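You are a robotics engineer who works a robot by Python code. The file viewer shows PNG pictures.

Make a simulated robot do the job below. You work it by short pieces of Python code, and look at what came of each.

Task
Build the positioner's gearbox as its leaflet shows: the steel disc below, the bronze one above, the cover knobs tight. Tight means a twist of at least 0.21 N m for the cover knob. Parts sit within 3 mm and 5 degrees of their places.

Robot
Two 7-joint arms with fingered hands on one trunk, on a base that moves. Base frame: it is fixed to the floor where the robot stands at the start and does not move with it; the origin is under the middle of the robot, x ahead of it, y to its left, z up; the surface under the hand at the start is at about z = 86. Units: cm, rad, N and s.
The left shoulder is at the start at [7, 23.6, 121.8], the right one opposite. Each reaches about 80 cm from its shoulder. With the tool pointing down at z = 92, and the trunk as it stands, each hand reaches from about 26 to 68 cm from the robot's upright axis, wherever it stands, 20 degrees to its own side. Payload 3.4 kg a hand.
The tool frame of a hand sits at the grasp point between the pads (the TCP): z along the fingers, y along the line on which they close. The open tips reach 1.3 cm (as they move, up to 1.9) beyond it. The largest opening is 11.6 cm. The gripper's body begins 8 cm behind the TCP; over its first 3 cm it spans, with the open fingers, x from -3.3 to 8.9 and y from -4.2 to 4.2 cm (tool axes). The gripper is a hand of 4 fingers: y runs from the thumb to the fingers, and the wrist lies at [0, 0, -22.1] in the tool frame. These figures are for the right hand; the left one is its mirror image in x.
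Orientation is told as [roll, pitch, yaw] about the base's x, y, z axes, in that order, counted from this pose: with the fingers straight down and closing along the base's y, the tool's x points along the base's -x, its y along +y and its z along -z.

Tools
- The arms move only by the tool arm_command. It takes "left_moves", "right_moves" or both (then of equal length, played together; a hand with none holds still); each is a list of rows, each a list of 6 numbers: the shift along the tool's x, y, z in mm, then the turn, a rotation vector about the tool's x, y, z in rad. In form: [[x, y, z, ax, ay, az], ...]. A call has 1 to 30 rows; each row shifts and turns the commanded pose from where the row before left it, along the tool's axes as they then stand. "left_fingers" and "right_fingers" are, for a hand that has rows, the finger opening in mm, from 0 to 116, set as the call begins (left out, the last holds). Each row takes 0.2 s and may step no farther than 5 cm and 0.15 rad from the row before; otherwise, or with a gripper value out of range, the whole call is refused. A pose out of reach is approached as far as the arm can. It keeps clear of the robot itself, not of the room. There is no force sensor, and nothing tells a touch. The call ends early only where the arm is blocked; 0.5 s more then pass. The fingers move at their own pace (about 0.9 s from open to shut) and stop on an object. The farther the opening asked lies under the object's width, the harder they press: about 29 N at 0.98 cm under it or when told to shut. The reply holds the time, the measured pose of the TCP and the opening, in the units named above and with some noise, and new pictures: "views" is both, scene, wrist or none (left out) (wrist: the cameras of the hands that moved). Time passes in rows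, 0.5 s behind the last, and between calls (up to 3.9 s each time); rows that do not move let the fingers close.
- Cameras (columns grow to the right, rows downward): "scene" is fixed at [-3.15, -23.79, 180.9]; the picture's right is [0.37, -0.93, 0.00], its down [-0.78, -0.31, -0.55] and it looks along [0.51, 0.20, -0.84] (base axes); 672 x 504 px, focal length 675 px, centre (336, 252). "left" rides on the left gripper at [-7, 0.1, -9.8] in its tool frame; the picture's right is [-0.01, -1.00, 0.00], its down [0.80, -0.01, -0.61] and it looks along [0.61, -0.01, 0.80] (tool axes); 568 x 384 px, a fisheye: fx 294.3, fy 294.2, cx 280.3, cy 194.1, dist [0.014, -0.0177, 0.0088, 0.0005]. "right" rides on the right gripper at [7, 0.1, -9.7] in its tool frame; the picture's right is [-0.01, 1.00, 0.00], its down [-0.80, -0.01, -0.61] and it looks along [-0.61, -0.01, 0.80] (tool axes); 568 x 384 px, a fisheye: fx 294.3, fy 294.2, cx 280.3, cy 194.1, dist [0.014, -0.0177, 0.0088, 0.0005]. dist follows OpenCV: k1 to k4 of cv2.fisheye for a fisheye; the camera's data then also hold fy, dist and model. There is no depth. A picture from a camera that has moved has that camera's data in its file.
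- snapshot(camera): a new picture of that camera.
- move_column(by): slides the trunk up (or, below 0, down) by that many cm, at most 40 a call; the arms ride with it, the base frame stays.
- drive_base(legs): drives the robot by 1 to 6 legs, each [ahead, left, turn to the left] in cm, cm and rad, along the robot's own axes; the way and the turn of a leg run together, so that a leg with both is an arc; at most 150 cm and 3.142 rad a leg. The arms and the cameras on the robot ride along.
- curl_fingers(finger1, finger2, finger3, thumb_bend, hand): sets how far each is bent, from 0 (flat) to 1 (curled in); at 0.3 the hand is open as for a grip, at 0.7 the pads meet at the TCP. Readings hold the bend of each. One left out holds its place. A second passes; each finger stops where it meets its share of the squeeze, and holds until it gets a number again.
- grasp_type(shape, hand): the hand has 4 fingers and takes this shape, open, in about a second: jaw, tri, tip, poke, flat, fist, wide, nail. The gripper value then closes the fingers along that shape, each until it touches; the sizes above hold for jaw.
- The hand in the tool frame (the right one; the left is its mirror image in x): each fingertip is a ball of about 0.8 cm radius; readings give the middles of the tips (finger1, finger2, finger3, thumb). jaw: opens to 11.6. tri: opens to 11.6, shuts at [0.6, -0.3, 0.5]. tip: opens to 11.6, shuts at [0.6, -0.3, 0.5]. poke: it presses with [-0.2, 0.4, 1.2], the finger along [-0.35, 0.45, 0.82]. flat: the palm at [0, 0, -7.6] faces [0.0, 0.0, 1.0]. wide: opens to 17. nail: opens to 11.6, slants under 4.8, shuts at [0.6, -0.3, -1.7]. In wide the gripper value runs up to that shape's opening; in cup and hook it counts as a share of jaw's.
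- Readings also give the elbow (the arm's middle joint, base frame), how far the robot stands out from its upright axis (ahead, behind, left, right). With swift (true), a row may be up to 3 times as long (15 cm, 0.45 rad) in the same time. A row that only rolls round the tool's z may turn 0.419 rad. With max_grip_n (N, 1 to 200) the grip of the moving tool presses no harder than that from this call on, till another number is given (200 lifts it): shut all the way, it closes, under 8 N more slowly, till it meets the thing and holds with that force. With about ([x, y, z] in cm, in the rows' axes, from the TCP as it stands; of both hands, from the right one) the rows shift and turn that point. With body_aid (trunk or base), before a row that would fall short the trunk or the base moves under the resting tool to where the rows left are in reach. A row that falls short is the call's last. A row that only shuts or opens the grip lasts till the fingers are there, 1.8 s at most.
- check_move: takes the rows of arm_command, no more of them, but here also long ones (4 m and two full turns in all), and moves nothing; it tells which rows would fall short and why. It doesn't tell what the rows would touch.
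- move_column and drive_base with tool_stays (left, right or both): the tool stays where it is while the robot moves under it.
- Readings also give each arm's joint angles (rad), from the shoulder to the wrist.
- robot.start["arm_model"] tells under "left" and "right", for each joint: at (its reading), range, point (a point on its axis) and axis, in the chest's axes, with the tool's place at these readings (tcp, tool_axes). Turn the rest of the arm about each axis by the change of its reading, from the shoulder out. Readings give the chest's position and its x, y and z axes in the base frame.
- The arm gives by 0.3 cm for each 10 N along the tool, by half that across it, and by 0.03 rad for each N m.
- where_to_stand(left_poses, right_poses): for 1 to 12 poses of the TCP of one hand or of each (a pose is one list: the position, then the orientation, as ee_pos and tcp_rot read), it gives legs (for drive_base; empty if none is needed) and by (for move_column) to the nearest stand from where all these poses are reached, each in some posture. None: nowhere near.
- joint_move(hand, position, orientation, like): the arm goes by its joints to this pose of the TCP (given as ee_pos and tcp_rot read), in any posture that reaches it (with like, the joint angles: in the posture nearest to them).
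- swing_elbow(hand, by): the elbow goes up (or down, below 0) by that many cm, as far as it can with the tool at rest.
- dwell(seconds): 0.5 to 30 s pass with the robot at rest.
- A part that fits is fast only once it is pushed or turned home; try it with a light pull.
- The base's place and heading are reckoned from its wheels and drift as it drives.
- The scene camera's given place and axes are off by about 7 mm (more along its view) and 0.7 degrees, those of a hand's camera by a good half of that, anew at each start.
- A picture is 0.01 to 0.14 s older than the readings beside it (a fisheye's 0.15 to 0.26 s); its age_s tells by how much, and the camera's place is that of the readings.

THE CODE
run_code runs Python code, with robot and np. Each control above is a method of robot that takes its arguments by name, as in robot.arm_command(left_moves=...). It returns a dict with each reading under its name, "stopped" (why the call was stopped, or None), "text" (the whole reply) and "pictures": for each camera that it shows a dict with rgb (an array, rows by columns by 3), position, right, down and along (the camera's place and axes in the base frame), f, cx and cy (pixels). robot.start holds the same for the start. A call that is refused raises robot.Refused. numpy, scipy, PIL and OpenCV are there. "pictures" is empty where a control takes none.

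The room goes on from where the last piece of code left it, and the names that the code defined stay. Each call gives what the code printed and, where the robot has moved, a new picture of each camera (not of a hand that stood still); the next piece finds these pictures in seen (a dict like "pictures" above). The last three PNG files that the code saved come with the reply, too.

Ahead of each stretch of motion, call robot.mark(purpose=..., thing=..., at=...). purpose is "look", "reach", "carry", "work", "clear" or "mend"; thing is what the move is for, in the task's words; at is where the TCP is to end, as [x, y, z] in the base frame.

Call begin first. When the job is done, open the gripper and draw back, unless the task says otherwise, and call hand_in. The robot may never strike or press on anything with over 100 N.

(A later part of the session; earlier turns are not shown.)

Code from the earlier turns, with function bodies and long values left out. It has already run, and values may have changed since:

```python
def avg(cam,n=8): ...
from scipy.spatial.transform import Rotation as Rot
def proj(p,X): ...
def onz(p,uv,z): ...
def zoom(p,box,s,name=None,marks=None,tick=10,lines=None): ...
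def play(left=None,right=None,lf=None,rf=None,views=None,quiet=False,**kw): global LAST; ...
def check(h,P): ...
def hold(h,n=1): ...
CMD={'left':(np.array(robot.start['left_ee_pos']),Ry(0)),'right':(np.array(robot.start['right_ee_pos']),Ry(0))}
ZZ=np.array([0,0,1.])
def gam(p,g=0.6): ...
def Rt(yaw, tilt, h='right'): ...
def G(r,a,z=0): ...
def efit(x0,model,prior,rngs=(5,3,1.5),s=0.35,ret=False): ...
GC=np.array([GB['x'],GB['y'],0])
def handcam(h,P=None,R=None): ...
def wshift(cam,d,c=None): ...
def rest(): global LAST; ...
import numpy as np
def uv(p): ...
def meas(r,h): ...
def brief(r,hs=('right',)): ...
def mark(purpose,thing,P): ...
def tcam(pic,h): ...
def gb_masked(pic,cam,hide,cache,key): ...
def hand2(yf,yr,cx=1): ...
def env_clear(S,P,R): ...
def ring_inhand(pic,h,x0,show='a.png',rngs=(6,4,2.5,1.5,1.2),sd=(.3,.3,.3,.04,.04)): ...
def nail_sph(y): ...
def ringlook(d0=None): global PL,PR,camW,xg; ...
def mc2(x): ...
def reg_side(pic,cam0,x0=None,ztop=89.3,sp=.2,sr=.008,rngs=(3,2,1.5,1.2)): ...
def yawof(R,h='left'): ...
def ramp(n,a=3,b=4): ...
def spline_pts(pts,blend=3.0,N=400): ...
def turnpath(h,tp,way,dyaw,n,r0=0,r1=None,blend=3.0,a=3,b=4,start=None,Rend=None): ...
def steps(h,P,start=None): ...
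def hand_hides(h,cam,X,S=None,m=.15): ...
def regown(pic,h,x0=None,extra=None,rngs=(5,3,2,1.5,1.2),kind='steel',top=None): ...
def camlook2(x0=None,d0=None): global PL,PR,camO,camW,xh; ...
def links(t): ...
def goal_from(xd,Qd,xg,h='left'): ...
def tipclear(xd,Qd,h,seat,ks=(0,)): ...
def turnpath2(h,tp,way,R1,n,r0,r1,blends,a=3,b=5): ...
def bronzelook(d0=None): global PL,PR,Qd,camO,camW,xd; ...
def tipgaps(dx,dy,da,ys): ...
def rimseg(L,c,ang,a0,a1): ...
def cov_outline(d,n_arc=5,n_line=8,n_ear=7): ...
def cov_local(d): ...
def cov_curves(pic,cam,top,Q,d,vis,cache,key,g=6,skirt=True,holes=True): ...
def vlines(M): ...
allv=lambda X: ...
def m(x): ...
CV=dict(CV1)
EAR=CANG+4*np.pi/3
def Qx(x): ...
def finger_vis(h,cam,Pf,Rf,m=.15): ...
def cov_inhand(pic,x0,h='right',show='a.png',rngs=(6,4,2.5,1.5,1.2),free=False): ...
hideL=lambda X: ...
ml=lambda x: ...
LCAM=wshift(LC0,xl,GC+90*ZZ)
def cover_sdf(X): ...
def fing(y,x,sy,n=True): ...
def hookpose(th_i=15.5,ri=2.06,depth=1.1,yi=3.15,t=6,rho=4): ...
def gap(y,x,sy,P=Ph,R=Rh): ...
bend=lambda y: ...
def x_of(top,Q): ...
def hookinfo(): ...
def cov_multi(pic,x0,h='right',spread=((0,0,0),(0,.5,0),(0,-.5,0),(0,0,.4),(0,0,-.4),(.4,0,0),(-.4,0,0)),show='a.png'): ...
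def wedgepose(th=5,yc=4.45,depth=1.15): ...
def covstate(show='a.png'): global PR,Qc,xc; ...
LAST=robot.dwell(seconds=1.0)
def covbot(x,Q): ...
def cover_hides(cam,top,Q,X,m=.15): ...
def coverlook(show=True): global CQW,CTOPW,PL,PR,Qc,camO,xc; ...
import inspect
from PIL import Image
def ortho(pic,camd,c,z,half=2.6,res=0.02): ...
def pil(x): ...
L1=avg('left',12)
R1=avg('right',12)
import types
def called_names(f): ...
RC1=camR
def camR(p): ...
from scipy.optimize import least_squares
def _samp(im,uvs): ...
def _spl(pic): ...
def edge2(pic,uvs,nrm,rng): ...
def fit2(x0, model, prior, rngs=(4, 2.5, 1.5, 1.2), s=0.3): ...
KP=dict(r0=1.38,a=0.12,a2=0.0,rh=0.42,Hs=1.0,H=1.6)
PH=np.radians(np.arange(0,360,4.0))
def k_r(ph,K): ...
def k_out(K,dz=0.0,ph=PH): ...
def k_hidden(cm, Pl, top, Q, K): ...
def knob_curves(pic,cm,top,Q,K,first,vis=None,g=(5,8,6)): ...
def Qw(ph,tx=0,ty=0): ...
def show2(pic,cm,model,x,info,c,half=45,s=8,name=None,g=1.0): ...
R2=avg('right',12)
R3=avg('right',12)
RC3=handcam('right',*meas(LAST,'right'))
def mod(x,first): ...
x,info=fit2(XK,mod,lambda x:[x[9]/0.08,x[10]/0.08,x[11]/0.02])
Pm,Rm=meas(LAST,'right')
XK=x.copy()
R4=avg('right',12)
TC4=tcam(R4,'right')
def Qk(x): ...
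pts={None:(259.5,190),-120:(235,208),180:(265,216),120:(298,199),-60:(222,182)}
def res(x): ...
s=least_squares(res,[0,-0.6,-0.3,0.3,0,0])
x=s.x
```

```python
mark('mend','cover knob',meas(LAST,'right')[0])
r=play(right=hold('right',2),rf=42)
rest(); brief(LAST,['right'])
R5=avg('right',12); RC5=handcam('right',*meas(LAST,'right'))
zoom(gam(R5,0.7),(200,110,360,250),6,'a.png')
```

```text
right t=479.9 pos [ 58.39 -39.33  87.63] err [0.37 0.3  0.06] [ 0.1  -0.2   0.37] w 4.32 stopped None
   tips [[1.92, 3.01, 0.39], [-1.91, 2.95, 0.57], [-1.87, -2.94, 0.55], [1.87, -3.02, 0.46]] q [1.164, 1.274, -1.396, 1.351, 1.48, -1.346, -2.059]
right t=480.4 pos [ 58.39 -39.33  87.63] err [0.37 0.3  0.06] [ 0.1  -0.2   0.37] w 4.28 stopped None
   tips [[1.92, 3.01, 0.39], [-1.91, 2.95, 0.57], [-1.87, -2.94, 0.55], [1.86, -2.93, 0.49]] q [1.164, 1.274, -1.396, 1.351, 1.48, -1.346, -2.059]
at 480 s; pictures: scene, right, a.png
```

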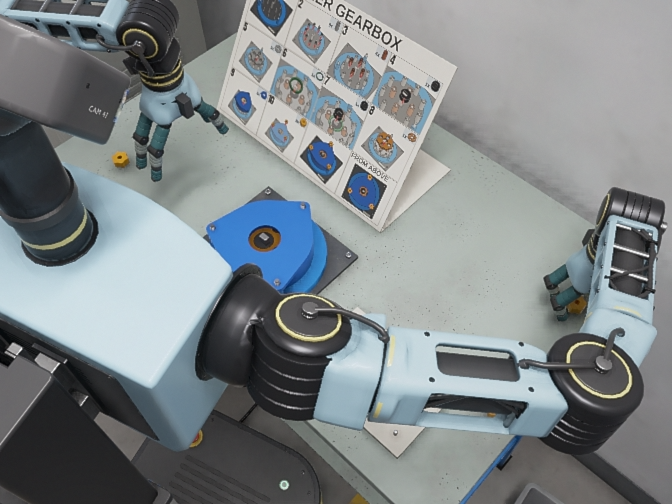

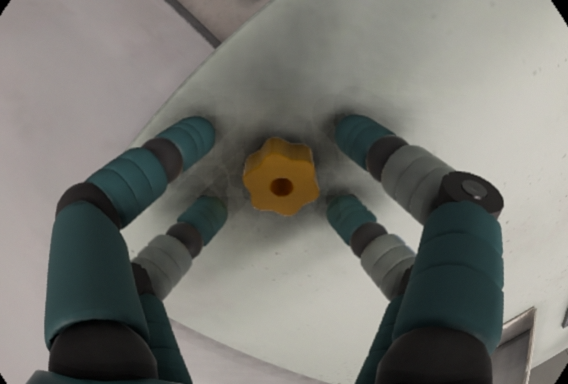

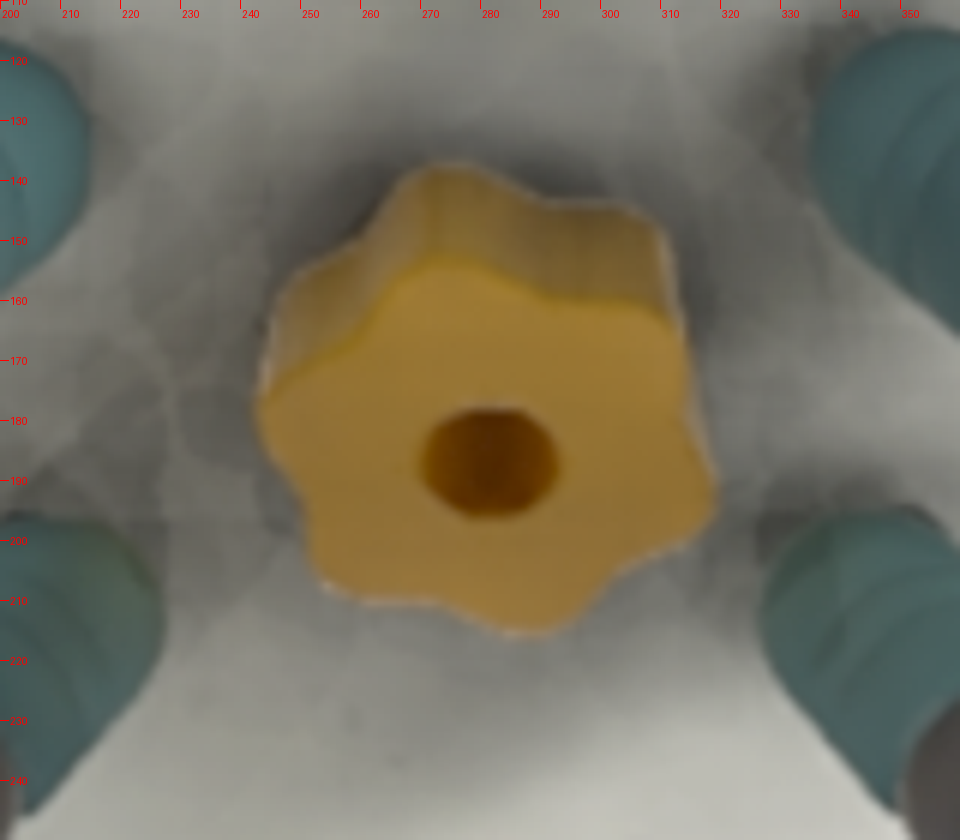

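```python
def yel(pic):
    if 'yel' not in pic:
        f=pic['rgbf'].astype(float); c=(f[...,0]-f[...,2])/np.sqrt(3)
        pic['yel']=dict(rgbf=np.stack([c,c,c],-1),src=pic)
    return pic['yel']
def show2(pic,cm,model,x,info,c,half=45,s=8,name=None,g=0.75):
    c=proj(cm,c); box=(int(c[0]-half),int(c[1]-half),int(c[0]+half),int(c[1]+half))
    im=np.clip(pic['rgbf'],0,255)/255; im=(im**g*255).astype(np.uint8)
    I=Image.fromarray(im).crop(box).resize((2*half*s,2*half*s),Image.BICUBIC)
    from PIL import ImageDraw
    D=ImageDraw.Draw(I)
    for (pc,cc,Pp,T,m,gm),(ok,q,nr) in zip(model(x,False),info['obs']):
        if pc is not pic and pc.get('src') is not pic: continue
        for u_,o in zip(proj(cc,Pp),ok):
            if not o: continue
            xx,yy=(u_[0]-box[0]+0.5)*s,(u_[1]-box[1]+0.5)*s
            D.ellipse([xx-1.5,yy-1.5,xx+1.5,yy+1.5],fill=(255,0,0))
    if name: I.save(name)
    return I
out={}
for nm,pic,cm,ph in (('hover',R1,RC1,-10),('low',R3,RC3,-13),('now',R5,RC5,2)):
    def mod(x,first):
        K=dict(KP,r0=x[4],a=x[5],a2=x[6],rh=x[7],Hs=x[8])
        return knob_curves(yel(pic),cm,x[:3],Qw(x[3]),K,first,g=(4,4,4))
    c0=onz(cm,{'hover':(277.7,137.5),'low':(274,185),'now':(281.3,187)}[nm],87.78)
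    x,info=fit2(np.r_[c0,np.radians(ph),1.35,0.12,0,0.42,1.2],mod,lambda x:[(x[2]-87.78)/0.005])
    print(nm,np.round(x,3),round(np.degrees(x[3]),1),info['n'],round(info['med'],3)); out[nm]=x
show2(R5,RC5,mod,x,info,x[:3],name='a.png',s=9,half=55)
Pm,Rm=meas(LAST,'right')
print('tool frame',Rm.T@(x[:3]-Pm), yawof(Rm,'right'))
XK=x.copy()
```

```text
hover [ 58.185 -39.316  87.78   -0.18    1.36    0.114   0.      0.373   1.161] -10.3 145 0.105
low [ 58.288 -39.364  87.78   -0.244   1.374   0.118   0.001   0.402   1.188] -14.0 149 0.116
now [ 58.269 -39.12   87.78    0.053   1.374   0.118   0.001   0.407   1.184] 3.0 153 0.113
tool frame [ 0.01369465  0.24739919 -0.15005598] 49.97082991872925
at 480 s; pictures: a.png
```

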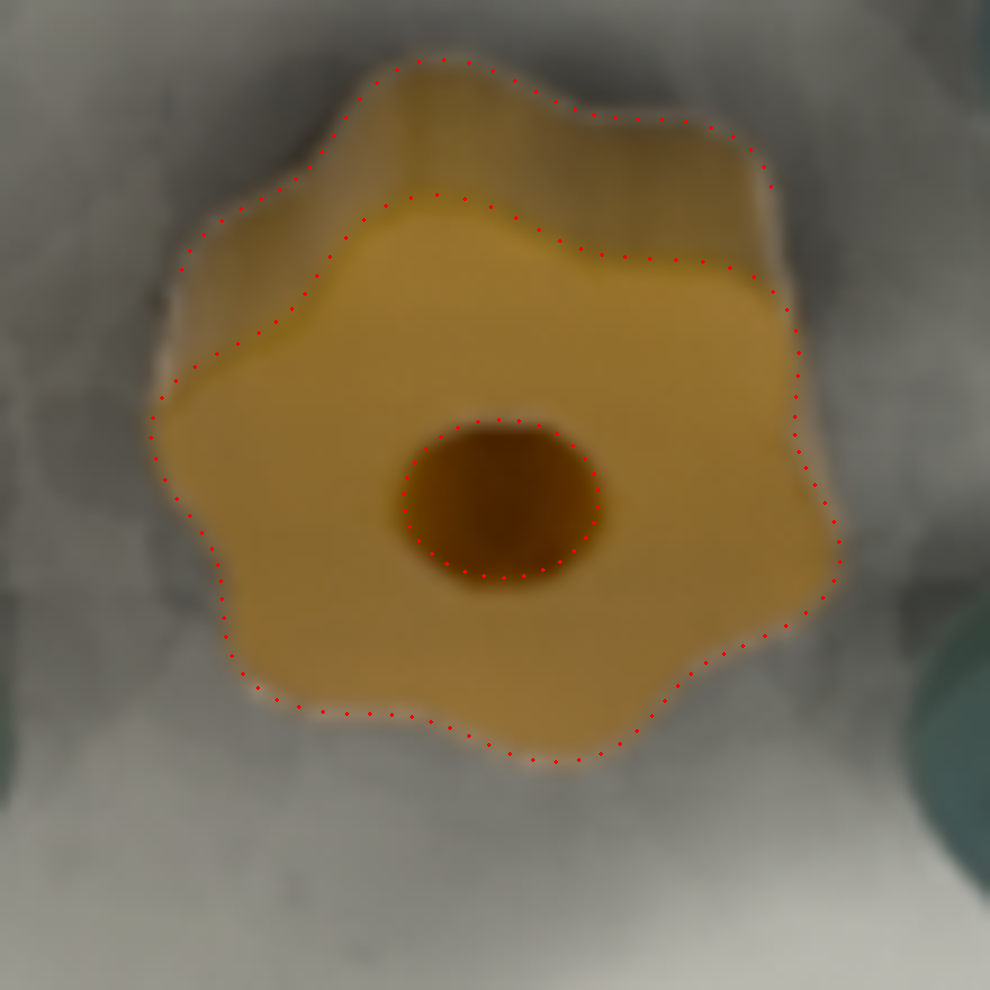

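```python
KP.update(r0=1.378,a=0.119,a2=0.0,rh=0.425,Hs=1.19)
TPK=np.array([1.9,0,0.])
def knob_curves(pic,cm,top,Q,K,first,vis=None,g=(4,8,4)):
    out=[]; Y=yel(pic)
    Pl,Tl=k_out(K); W=top+Pl@Q.T
    out.append((Y,cm,W,Tl@Q.T,(vis(W) if (vis and first) else None),g[0]))
    a=PH[::3]; Ph=np.stack([K['rh']*np.cos(a),K['rh']*np.sin(a),0*a],1); Th=np.stack([-np.sin(a),np.cos(a),0*a],1); W=top+Ph@Q.T
    out.append((pic,cm,W,Th@Q.T,(vis(W) if (vis and first) else None),g[1]))
    Pb,Tb=k_out(K,K['Hs']); W=top+Pb@Q.T; m=None
    if first:
        m=~k_hidden(cm,Pb,top,Q,K)
        ut=proj(cm,top+Pl@Q.T); ub=proj(cm,W)
        m&=np.min(np.linalg.norm(ub[:,None]-ut[None],axis=2),1)>2.5
        if vis: m&=vis(W)
    out.append((Y,cm,W,Tb@Q.T,m,g[2]))
    return out
def knob_on_table(h,c0,ph0,name='a.png',ztop=87.78,half=55,free_z=False):
    pic=avg(h,12); Pm,Rm=meas(LAST,h); cm=handcam(h,Pm,Rm)
    mod=lambda x,first: knob_curves(pic,cm,x[:3],Qw(x[3]),KP,first)
    x,info=fit2(np.r_[c0[:2],ztop,ph0],mod,lambda x:[(x[2]-ztop)/(0.3 if free_z else 0.005)],rngs=(6,4,2.5,1.5,1.2))
    show2(pic,cm,mod,x,info,x[:3],name=name,s=7,half=half)
    print('knob',np.round(x[:3],2),'phase',round(np.degrees(x[3]),1),'n',info['n'],round(info['med'],2),'| tool',np.round(Rm.T@(x[:3]-Pm),2),'yaw',round(yawof(Rm,h),1))
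    return x
off=Pm-CMD['right'][0]
goal=np.array([XK[0],XK[1],87.62])-off
P=turnpath2('right',TPK,[goal],Rt(62.7,0),5,0,4,[],a=2,b=3)
print([np.round(p,2) for p,R in P])
mark('reach','cover knob',P[-1][0]+off)
r=play(right=P+hold('right',0) if False else P+[P[-1]])
XK=knob_on_table('right',XK[:3],XK[3])
```

```text
[array([ 58.15, -39.48,  87.57]), array([ 58.54, -39.02,  87.57]), array([ 58.97, -38.53,  87.56]), array([ 59.25, -38.27,  87.56]), array([ 59.35, -38.2 ,  87.56])]
right t=481.8 pos [ 59.63 -37.87  87.46] err [ 0.28  0.33 -0.1 ] [-0.08  0.01  0.11] w 4.28 stopped None
   tips [[1.92, 3.01, 0.39], [-1.91, 2.95, 0.57], [-1.87, -2.94, 0.55], [1.86, -2.93, 0.49]] q [1.168, 1.227, -1.388, 1.342, 1.461, -1.361, -2.246]
knob [ 58.3  -39.11  87.55] phase 3.1 n 151 0.15 | tool [ 1.81 -0.09 -0.08] yaw 62.8
at 482 s; pictures: scene, right, a.png
```

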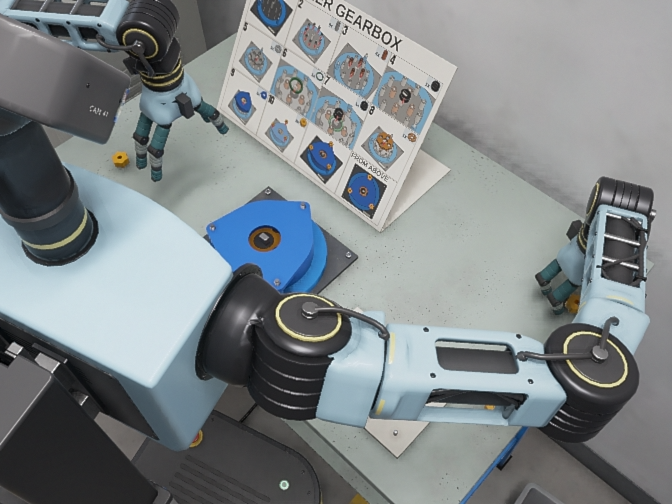

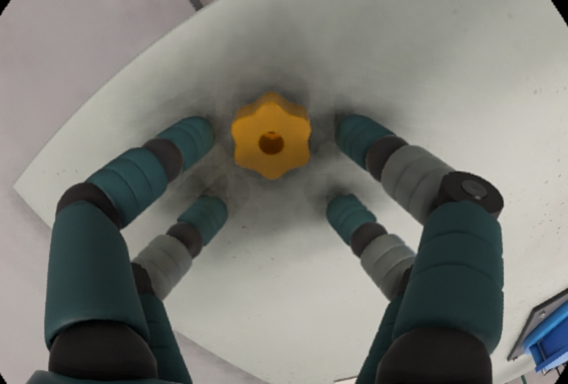

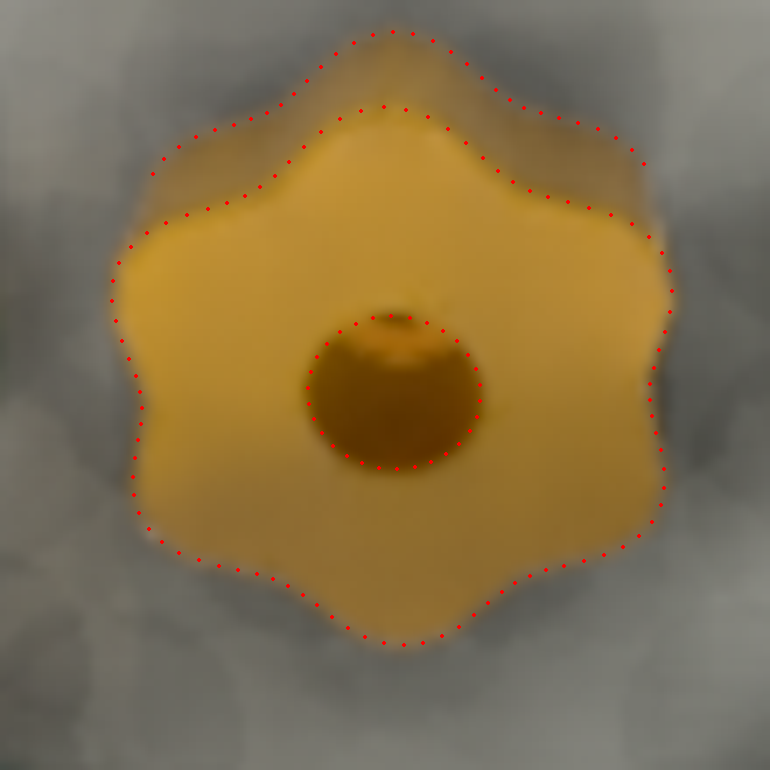

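```python
r=play(right=hold('right',3),rf=0,max_grip_n=12)
rest(); brief(LAST,['right'])
R6=avg('right',12)
zoom(gam(R6,0.75),(200,70,350,210),6,'a.png')
```

```text
right t=483.6 pos [ 59.62 -37.86  87.47] err [ 0.27  0.34 -0.09] [ 0.04 -0.04  0.05] w 1.43 stopped None
   tips [[1.96, 2.18, 0.57], [-1.94, 0.76, 0.5], [-1.9, -0.73, 0.45], [1.87, -2.0, 0.5]] q [1.168, 1.227, -1.388, 1.344, 1.461, -1.361, -2.244]
right t=484.1 pos [ 59.63 -37.87  87.46] err [ 0.28  0.33 -0.1 ] [ 0.04 -0.04  0.05] w 1.47 stopped None
   tips [[1.89, 1.96, 0.44], [-1.91, 0.57, 0.38], [-1.89, -0.5, 0.33], [1.92, -1.76, 0.43]] q [1.168, 1.227, -1.388, 1.344, 1.461, -1.361, -2.246]
at 484 s; pictures: scene, right, a.png
```

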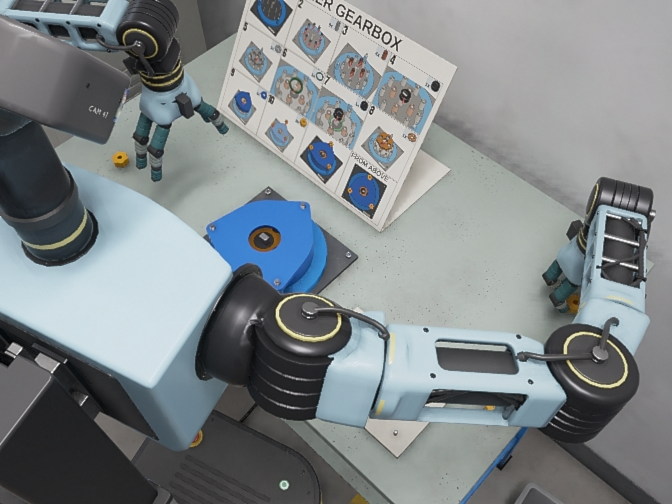

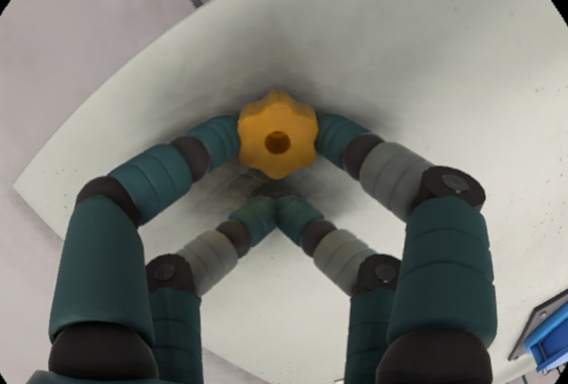

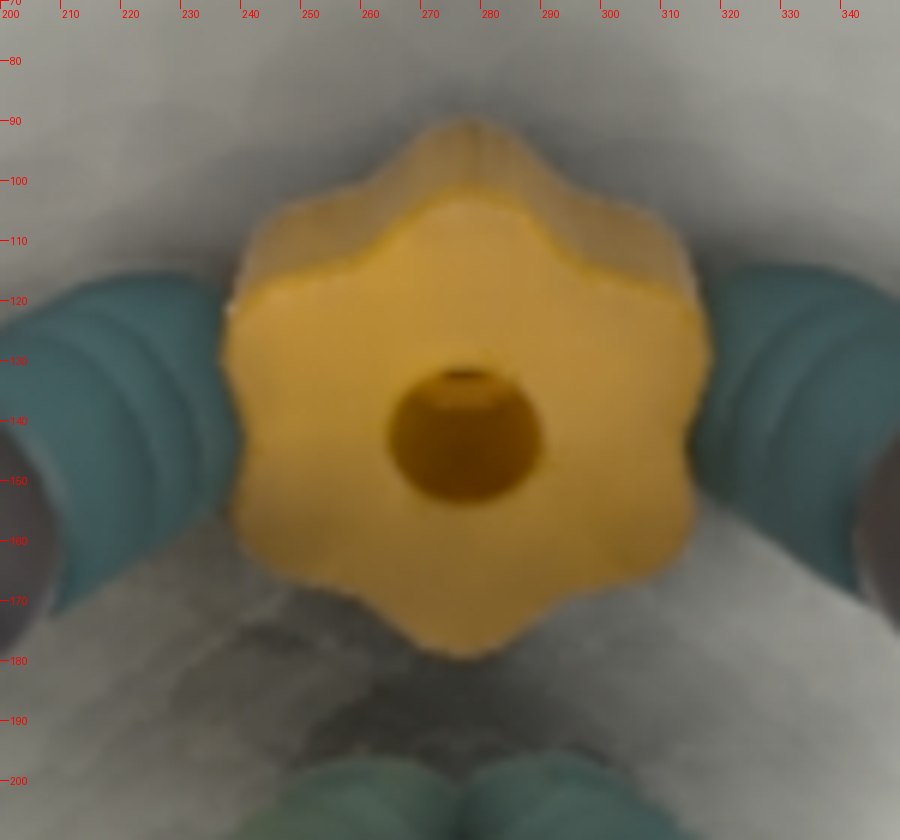

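```python
def knob_inhand(h,x0=None,pic=None,name='a.png',half=55,sdt=0.25,quiet=False):
    pic=pic or avg(h,12); cm=tcam(pic,h)
    sx=1 if h=='right' else -1
    if x0 is None: x0=np.array([1.85*sx,0,-0.1,0,0,0.])
    mod=lambda x,first: knob_curves(pic,cm,x[:3],Qk(x),KP,first)
    x,info=fit2(x0,mod,lambda x:[x[3]/sdt,x[4]/sdt],rngs=(6,4,2.5,1.5,1.2))
    if name: show2(pic,cm,mod,x,info,x[:3],name=name,s=7,half=half)
    if not quiet: print(h,'knob top in tool',np.round(x[:3],3),'tilt',np.round(np.degrees(x[3:5]),1),'phase',round(np.degrees(x[5]),1),'base',np.round(x[:3]-1.6*Qk(x)[:,2],2),'sd',np.round(info['sd'][:3],3),np.round(np.degrees(info['sd'][3:]),2),info['n'],round(info['med'],2))
    return x
XH=knob_inhand('right',np.array([1.8,0.1,-0.1,0,0,0]),pic=R6)
# reference: the same fit on the knob lying flat on the table in the earlier pictures
for pic,x0 in ((R5,[0.01,0.25,-0.15,0,0,np.radians(-13)]),(R1,[-0.12,0.05,4.27,0,0,0])):
    knob_inhand('right',np.array(x0),pic=pic,name=None)
ST={a:G(8.62,a,92.74) for a in (0,120,240)}
print(ST)
```

```text
right knob top in tool [ 1.892  0.126 -0.202] tilt [ 1.1 -0.2] phase 2.1 base [1.89 0.1  1.4 ] sd [0.004 0.002 0.008] [0.23 0.15 0.16] 151 0.12
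right knob top in tool [-0.004  0.248 -0.133] tilt [0.1 0.3] phase -13.0 base [0.01 0.24 1.47] sd [0.006 0.002 0.01 ] [0.21 0.16 0.19] 153 0.15
right knob top in tool [-0.195  0.043  4.457] tilt [ 0.2 -0.7] phase 1.6 base [-0.21  0.04  6.06] sd [0.008 0.003 0.018] [0.34 0.22 0.22] 151 0.09
{0: array([57.38596563,  6.28257857, 92.74      ]), 120: array([48.34986471, 18.1679511 , 92.74      ]), 240: array([42.57488062,  4.39977189, 92.74      ])}
at 484 s; pictures: a.png
```

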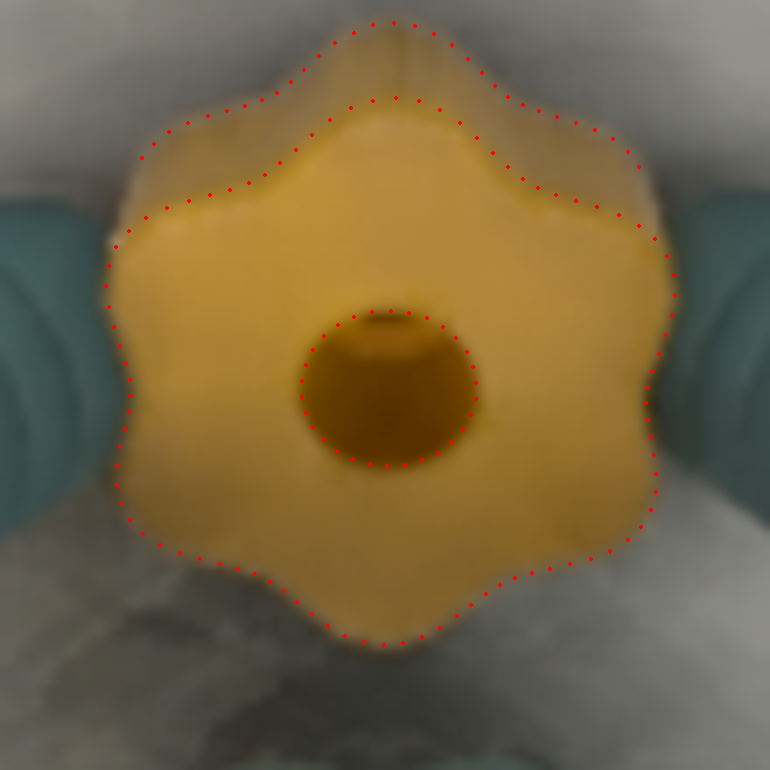

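```python
def kbase(x): return x[:3]-1.6*Qk(x)[:,2]
TB=kbase(XH)
p0,R0_=CMD['right']; b0=p0+R0_@TB
OFFK=np.array([0.1,0.42,0.0])
hov=ST[0]+np.array([0,0,5.6])-OFFK
way=[b0+np.array([-0.5,1.0,8.0]), hov+np.array([0,-8,1.5]), hov]
P=turnpath2('right',TB,way,Rt(165,0),24,2,22,[5,5],a=4,b=5)
Sx=hand2((2,2),(2,2),1)
for p,R in P: print(np.round(p,2),np.round(uv(p+R@TB),1),round((p+R@TB)[2],1),round(yawof(R,'right'),1),np.round(env_clear(Sx,p+OFFK,R),1))
print(steps('right',P)); print(check('right',P))
```

```text
[ 59.33 -38.16  87.89] [ 68.5 -13.9] 86.5 62.7 [24.8  2.1  0.4]
[ 59.27 -38.04  88.87] [ 68.4 -13.8] 87.5 62.7 [24.7  2.4  1.4]
[ 59.14 -37.8   90.5 ] [ 68.2 -13.6] 89.1 64.1 [24.7  3.1  3. ]
[ 58.91 -37.13  92.73] [ 67.9 -13.2] 91.3 68.4 [24.4  3.9  5.2]
[ 58.66 -35.48  94.85] [ 67.2 -11.8] 93.5 74.1 [23.4  4.3  7.3]
[ 58.45 -33.05  96.06] [66.3 -9.7] 94.7 79.8 [21.8  4.9  8.6]
[ 58.28 -30.36  96.56] [65.2 -7.3] 95.2 85.4 [20.   5.3  9.1]
[ 58.11 -27.66  96.97] [64.2 -4.9] 95.6 91.1 [17.5  5.8  9.5]
[ 57.94 -24.99  97.37] [63.2 -2.5] 96.0 96.8 [14.7  6.2  9.9]
[ 57.75 -22.33  97.78] [62.2 -0.1] 96.4 102.5 [11.9  6.6 10.3]
[ 57.56 -19.69  98.19] [61.2  2.3] 96.8 108.2 [ 9.5  7.  10.7]
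[ 57.37 -17.07  98.6 ] [60.2  4.7] 97.2 113.8 [ 7.5  7.4 11.1]
[ 57.18 -14.46  99.01] [59.2  7.1] 97.6 119.5 [ 6.4  7.8 11.5]
[ 56.99 -11.88  99.42] [58.2  9.5] 98.0 125.2 [ 6.5  8.3 11.9]
[56.8  -9.31 99.83] [57.1 11.9] 98.4 130.9 [ 6.1  9.3 12.3]
[ 56.62  -6.76 100.24] [56.1 14.3] 98.8 136.6 [ 6.8 10.8 12.7]
[ 56.45  -4.23 100.62] [55.1 16.7] 99.2 142.3 [ 8.1 12.5 13.1]
[ 56.28  -1.69 100.81] [54.1 19.1] 99.4 147.9 [ 9.2 14.4 13.3]
[ 56.12   0.84 100.75] [53.1 21.6] 99.4 153.6 [10.2 16.2 13.3]
[ 55.98   3.08 100.49] [52.2 23.7] 99.1 159.3 [11.1 17.9 13. ]
[ 55.88   4.79 100.18] [51.5 25.4] 98.8 163.6 [11.7 19.2 12.7]
[55.85  6.06 99.93] [51.  26.6] 98.5 165.0 [12.  20.1 12.4]
[55.85  6.83 99.79] [50.7 27.3] 98.4 165.0 [12.2 20.7 12.3]
[55.85  7.09 99.74] [50.6 27.6] 98.3 165.0 [12.3 20.8 12.2]
(np.float64(2.741118217304872), np.float64(0.09919287915501115))
every row is in reach
right fingertips at the last pose, as now bent (base frame): [[56.4, 5.4, 99.4], [54.2, 8.8, 99.4], [54.8, 9.6, 99.4], [58.6, 8.3, 99.4]]
at 484 s; pictures: scene
```

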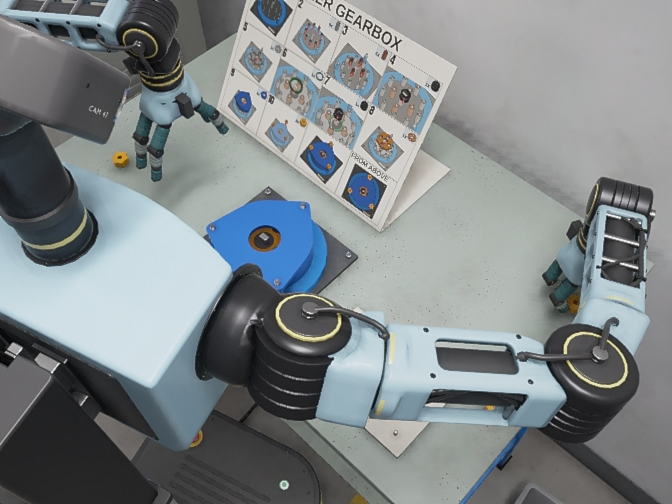

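```python
mark('carry','cover knob',ST[0]-Rt(165,0)@TB+np.array([0,0,-0.2]))
r=play(right=P+[P[-1]])
R7=avg('right',12); L7=avg('left',12); S7=avg('scene',12)
XH=knob_inhand('right',XH,pic=R7,name=None)
Image.fromarray(np.clip(gam(R7,0.8)['rgb'],0,255).astype(np.uint8)).resize((1136,768),Image.LANCZOS).save('a.png')
Image.fromarray(np.clip(L7['rgb'],0,255).astype(np.uint8)).resize((1136,768),Image.LANCZOS).save('b.png')
```

```text
right t=489.4 pos [55.98  7.59 99.75] err [0.12 0.5  0.01] [ 0.06  0.17 -0.04] w 1.48 stopped None
   tips [[1.89, 1.96, 0.44], [-1.91, 0.57, 0.38], [-1.89, -0.5, 0.33], [1.92, -1.76, 0.43]] q [1.408, 0.436, -1.412, 1.871, 1.468, -1.721, -2.731]
right knob top in tool [ 1.896  0.173 -0.235] tilt [1.2 0.1] phase 2.7 base [1.9  0.14 1.36] sd [0.005 0.002 0.01 ] [0.27 0.18 0.19] 144 0.25
Traceback (most recent call last):
  File "code251", line 6, in <module>
    Image.fromarray(np.clip(gam(R7,0.8)['rgb'],0,255).astype(np.uint8)).resize((1136,768),Image.LANCZOS).save('a.png')
                            ~~~~~~~~~~~^^^^^^^
IndexError: only integers, slices (`:`), ellipsis (`...`), numpy.newaxis (`None`) and integer or boolean arrays are valid indices
at 489 s; pictures: scene, right
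```

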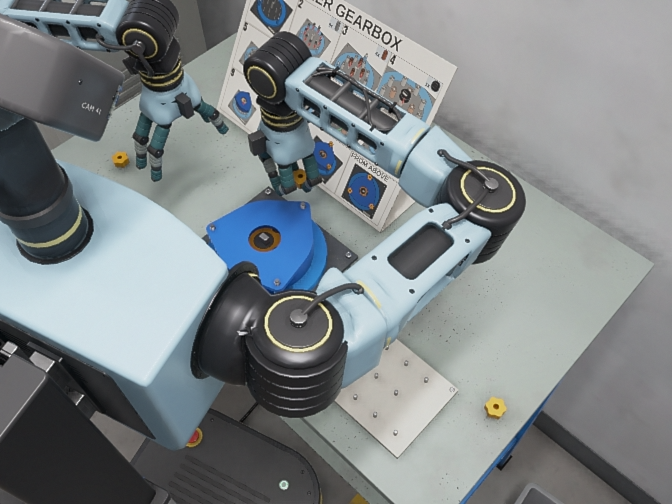

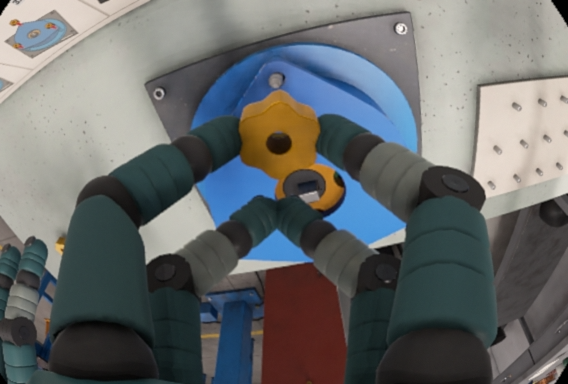

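```python
rest(); brief(LAST,['left','right'])
R7=avg('right',12); L7=avg('left',12); S7=avg('scene',12)
zoom(R7,(225,40,335,190),8,'a.png')
Image.fromarray(np.clip(L7['rgb'],0,255).astype(np.uint8)).resize((1136,768),Image.LANCZOS).save('b.png')
zoom(S7,(270,155,340,225),12,'c.png')
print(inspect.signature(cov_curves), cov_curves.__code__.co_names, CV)
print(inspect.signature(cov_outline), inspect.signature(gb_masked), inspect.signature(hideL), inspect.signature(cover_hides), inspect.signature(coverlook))
```

```text
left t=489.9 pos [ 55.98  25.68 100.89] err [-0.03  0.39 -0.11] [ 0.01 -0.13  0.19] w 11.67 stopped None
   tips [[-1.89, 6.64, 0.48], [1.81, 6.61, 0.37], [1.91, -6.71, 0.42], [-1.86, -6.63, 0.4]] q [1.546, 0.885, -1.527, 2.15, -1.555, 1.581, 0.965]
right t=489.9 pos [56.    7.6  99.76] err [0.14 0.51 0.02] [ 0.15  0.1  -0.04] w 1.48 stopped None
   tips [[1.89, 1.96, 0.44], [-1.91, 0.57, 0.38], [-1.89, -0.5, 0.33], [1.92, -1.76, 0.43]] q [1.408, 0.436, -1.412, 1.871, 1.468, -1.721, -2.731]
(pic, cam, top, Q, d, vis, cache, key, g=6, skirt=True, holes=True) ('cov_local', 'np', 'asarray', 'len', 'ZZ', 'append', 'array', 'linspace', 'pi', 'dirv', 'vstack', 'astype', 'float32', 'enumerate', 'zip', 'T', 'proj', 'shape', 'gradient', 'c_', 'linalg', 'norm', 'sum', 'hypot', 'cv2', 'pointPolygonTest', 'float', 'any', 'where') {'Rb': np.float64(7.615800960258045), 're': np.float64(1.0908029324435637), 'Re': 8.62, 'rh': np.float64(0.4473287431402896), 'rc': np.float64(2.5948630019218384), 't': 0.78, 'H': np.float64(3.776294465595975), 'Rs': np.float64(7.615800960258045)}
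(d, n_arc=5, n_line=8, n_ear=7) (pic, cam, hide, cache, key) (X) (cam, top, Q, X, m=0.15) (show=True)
at 490 s; pictures: scene, a.png, b.png, c.png
```

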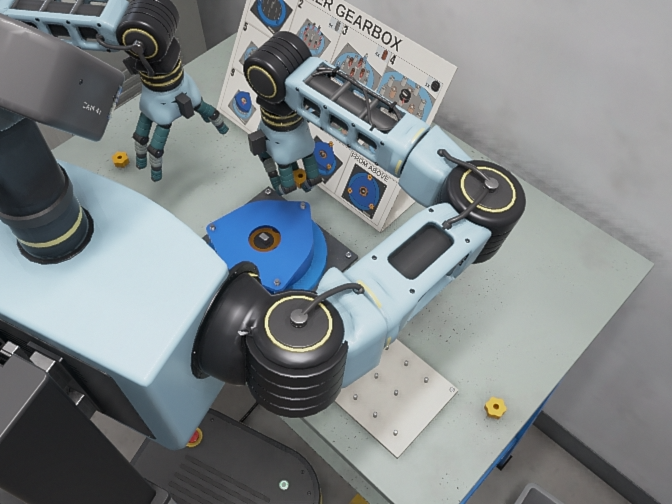

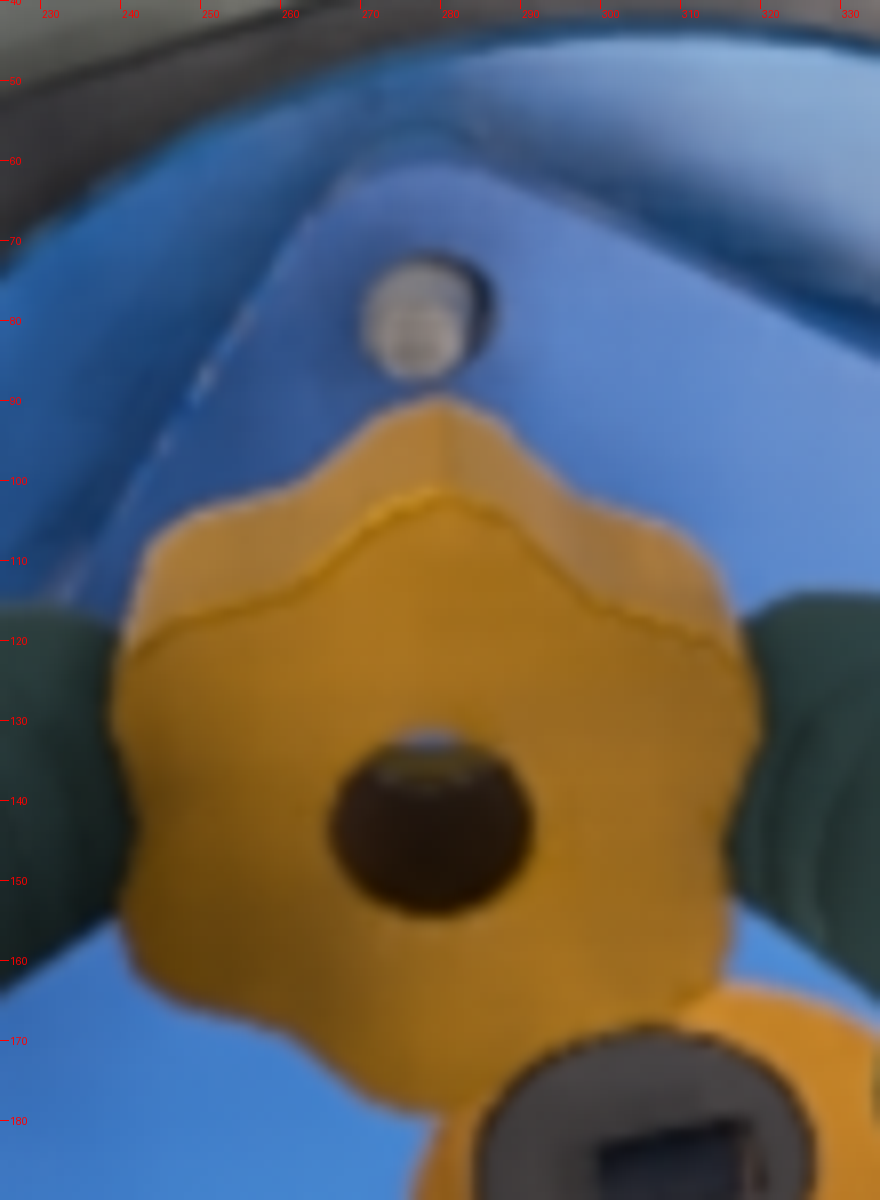

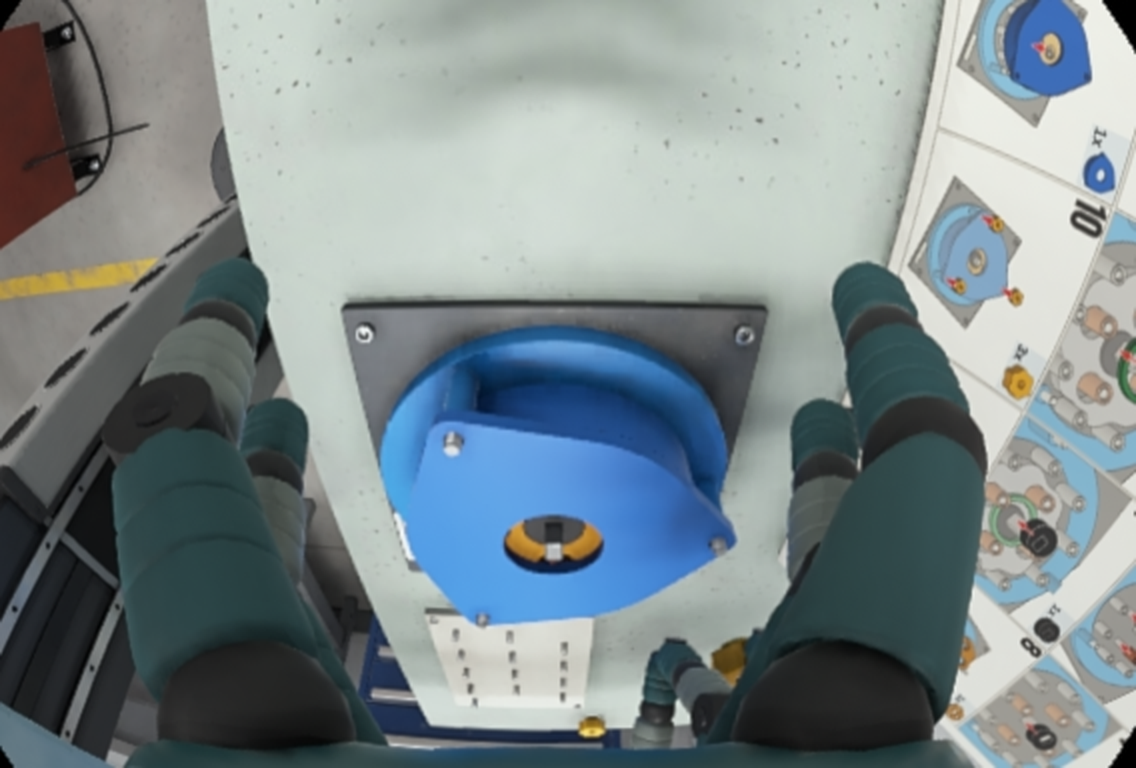

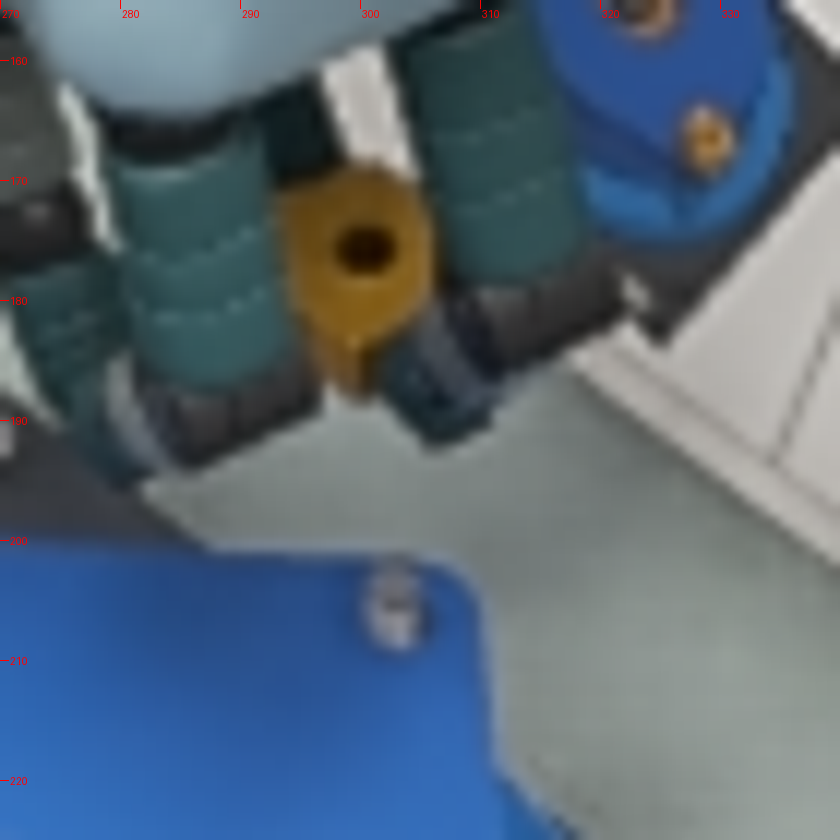

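```python
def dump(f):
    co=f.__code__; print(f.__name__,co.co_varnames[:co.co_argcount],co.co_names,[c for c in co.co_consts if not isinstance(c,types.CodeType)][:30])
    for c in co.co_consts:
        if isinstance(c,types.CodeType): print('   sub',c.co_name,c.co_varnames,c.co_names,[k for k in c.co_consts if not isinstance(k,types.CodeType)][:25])
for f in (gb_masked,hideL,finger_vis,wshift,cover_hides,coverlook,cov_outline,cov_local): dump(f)
o=cov_outline(CV); print(type(o),len(o),[np.shape(a) for a in o][:12])
print(CQW,EAR)
```

```text
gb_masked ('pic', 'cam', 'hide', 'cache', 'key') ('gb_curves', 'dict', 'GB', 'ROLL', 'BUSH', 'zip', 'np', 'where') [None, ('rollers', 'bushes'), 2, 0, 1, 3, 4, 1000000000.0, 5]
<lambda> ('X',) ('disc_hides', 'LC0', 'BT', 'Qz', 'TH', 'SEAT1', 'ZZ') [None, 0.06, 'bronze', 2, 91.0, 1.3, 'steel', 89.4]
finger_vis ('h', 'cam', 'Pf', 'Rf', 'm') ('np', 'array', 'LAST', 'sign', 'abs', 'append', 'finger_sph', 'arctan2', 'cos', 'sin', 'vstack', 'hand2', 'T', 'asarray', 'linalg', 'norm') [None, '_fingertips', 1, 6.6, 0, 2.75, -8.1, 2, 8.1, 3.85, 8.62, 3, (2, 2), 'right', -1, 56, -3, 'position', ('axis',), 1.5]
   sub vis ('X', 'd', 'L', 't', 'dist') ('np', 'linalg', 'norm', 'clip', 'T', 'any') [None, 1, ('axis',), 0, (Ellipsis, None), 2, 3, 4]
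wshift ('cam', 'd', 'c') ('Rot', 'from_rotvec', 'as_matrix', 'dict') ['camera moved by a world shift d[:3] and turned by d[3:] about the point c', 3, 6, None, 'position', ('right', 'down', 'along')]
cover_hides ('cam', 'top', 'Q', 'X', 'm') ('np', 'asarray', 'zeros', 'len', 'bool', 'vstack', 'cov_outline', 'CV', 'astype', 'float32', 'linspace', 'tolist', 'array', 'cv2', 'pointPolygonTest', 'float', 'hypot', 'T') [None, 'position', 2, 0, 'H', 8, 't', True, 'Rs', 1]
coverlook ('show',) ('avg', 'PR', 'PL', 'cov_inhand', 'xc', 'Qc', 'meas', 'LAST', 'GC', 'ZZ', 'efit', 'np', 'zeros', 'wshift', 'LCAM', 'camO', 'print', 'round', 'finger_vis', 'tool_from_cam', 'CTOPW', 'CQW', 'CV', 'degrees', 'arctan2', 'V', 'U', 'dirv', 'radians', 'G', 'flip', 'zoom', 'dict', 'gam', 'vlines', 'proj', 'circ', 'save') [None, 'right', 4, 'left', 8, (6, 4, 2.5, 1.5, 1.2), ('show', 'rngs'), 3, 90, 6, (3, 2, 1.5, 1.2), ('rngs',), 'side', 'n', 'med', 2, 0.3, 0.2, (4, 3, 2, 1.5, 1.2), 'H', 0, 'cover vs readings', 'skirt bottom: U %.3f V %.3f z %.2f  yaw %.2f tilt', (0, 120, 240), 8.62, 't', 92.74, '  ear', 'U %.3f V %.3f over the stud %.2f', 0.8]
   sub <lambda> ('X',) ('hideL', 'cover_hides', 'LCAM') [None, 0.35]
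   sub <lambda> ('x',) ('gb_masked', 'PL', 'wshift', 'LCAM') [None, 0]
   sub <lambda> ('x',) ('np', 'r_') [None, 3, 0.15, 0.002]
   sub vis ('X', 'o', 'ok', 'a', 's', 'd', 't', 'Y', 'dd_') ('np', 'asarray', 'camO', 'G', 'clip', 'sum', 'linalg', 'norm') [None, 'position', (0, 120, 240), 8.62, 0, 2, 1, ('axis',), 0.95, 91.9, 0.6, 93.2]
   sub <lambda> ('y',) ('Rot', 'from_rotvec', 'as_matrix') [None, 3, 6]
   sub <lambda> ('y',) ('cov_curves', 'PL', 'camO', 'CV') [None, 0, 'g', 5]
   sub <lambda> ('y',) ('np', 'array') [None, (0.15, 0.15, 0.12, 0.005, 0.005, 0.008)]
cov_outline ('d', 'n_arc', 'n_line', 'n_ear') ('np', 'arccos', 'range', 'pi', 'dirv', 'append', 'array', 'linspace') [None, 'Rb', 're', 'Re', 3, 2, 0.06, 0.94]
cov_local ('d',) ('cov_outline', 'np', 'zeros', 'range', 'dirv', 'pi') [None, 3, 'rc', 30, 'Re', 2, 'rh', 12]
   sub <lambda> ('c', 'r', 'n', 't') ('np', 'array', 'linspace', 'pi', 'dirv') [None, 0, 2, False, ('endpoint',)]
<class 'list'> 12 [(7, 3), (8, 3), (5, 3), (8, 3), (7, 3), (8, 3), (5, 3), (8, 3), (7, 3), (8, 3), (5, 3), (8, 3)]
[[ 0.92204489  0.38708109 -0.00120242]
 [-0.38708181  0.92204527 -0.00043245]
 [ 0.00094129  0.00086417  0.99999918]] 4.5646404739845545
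at 490 s; pictures: none, as the robot has not moved
```

```python
allvis=lambda X: np.ones(len(X),bool)
def refit_left(pic,cam0):
    cache={}
    hide=lambda X: cover_hides(cam0,CTOPW,CQW,X,0.35)
    xo=efit(np.zeros(6),lambda x: gb_masked(pic,wshift(cam0,x,GC+90*ZZ if GC[2]==0 else GC),hide,cache,'g'),lambda x: np.r_[x[:3]/0.15,x[3:]/0.002],rngs=(3,2,1.5,1.2),ret=True)
    return xo
print(GC)
xo=refit_left(L1,LCAM); print(xo[0] if isinstance(xo,tuple) else xo, {k:v for k,v in xo[-1].items() if k in('n','med','sd')} if isinstance(xo[-1],dict) else len(xo))
```

```text
[49.43690365  9.61676719  0.        ]
[ 0.00616581  0.01132202  0.05402892 -0.00044617  0.00068797 -0.00135009] {'sd': array([0.01102465, 0.01469851, 0.02152967, 0.00174975, 0.00140258, 0.0016101 ]), 'n': 70, 'med': 0.10171122885186458}
at 490 s; pictures: none, as the robot has not moved
```

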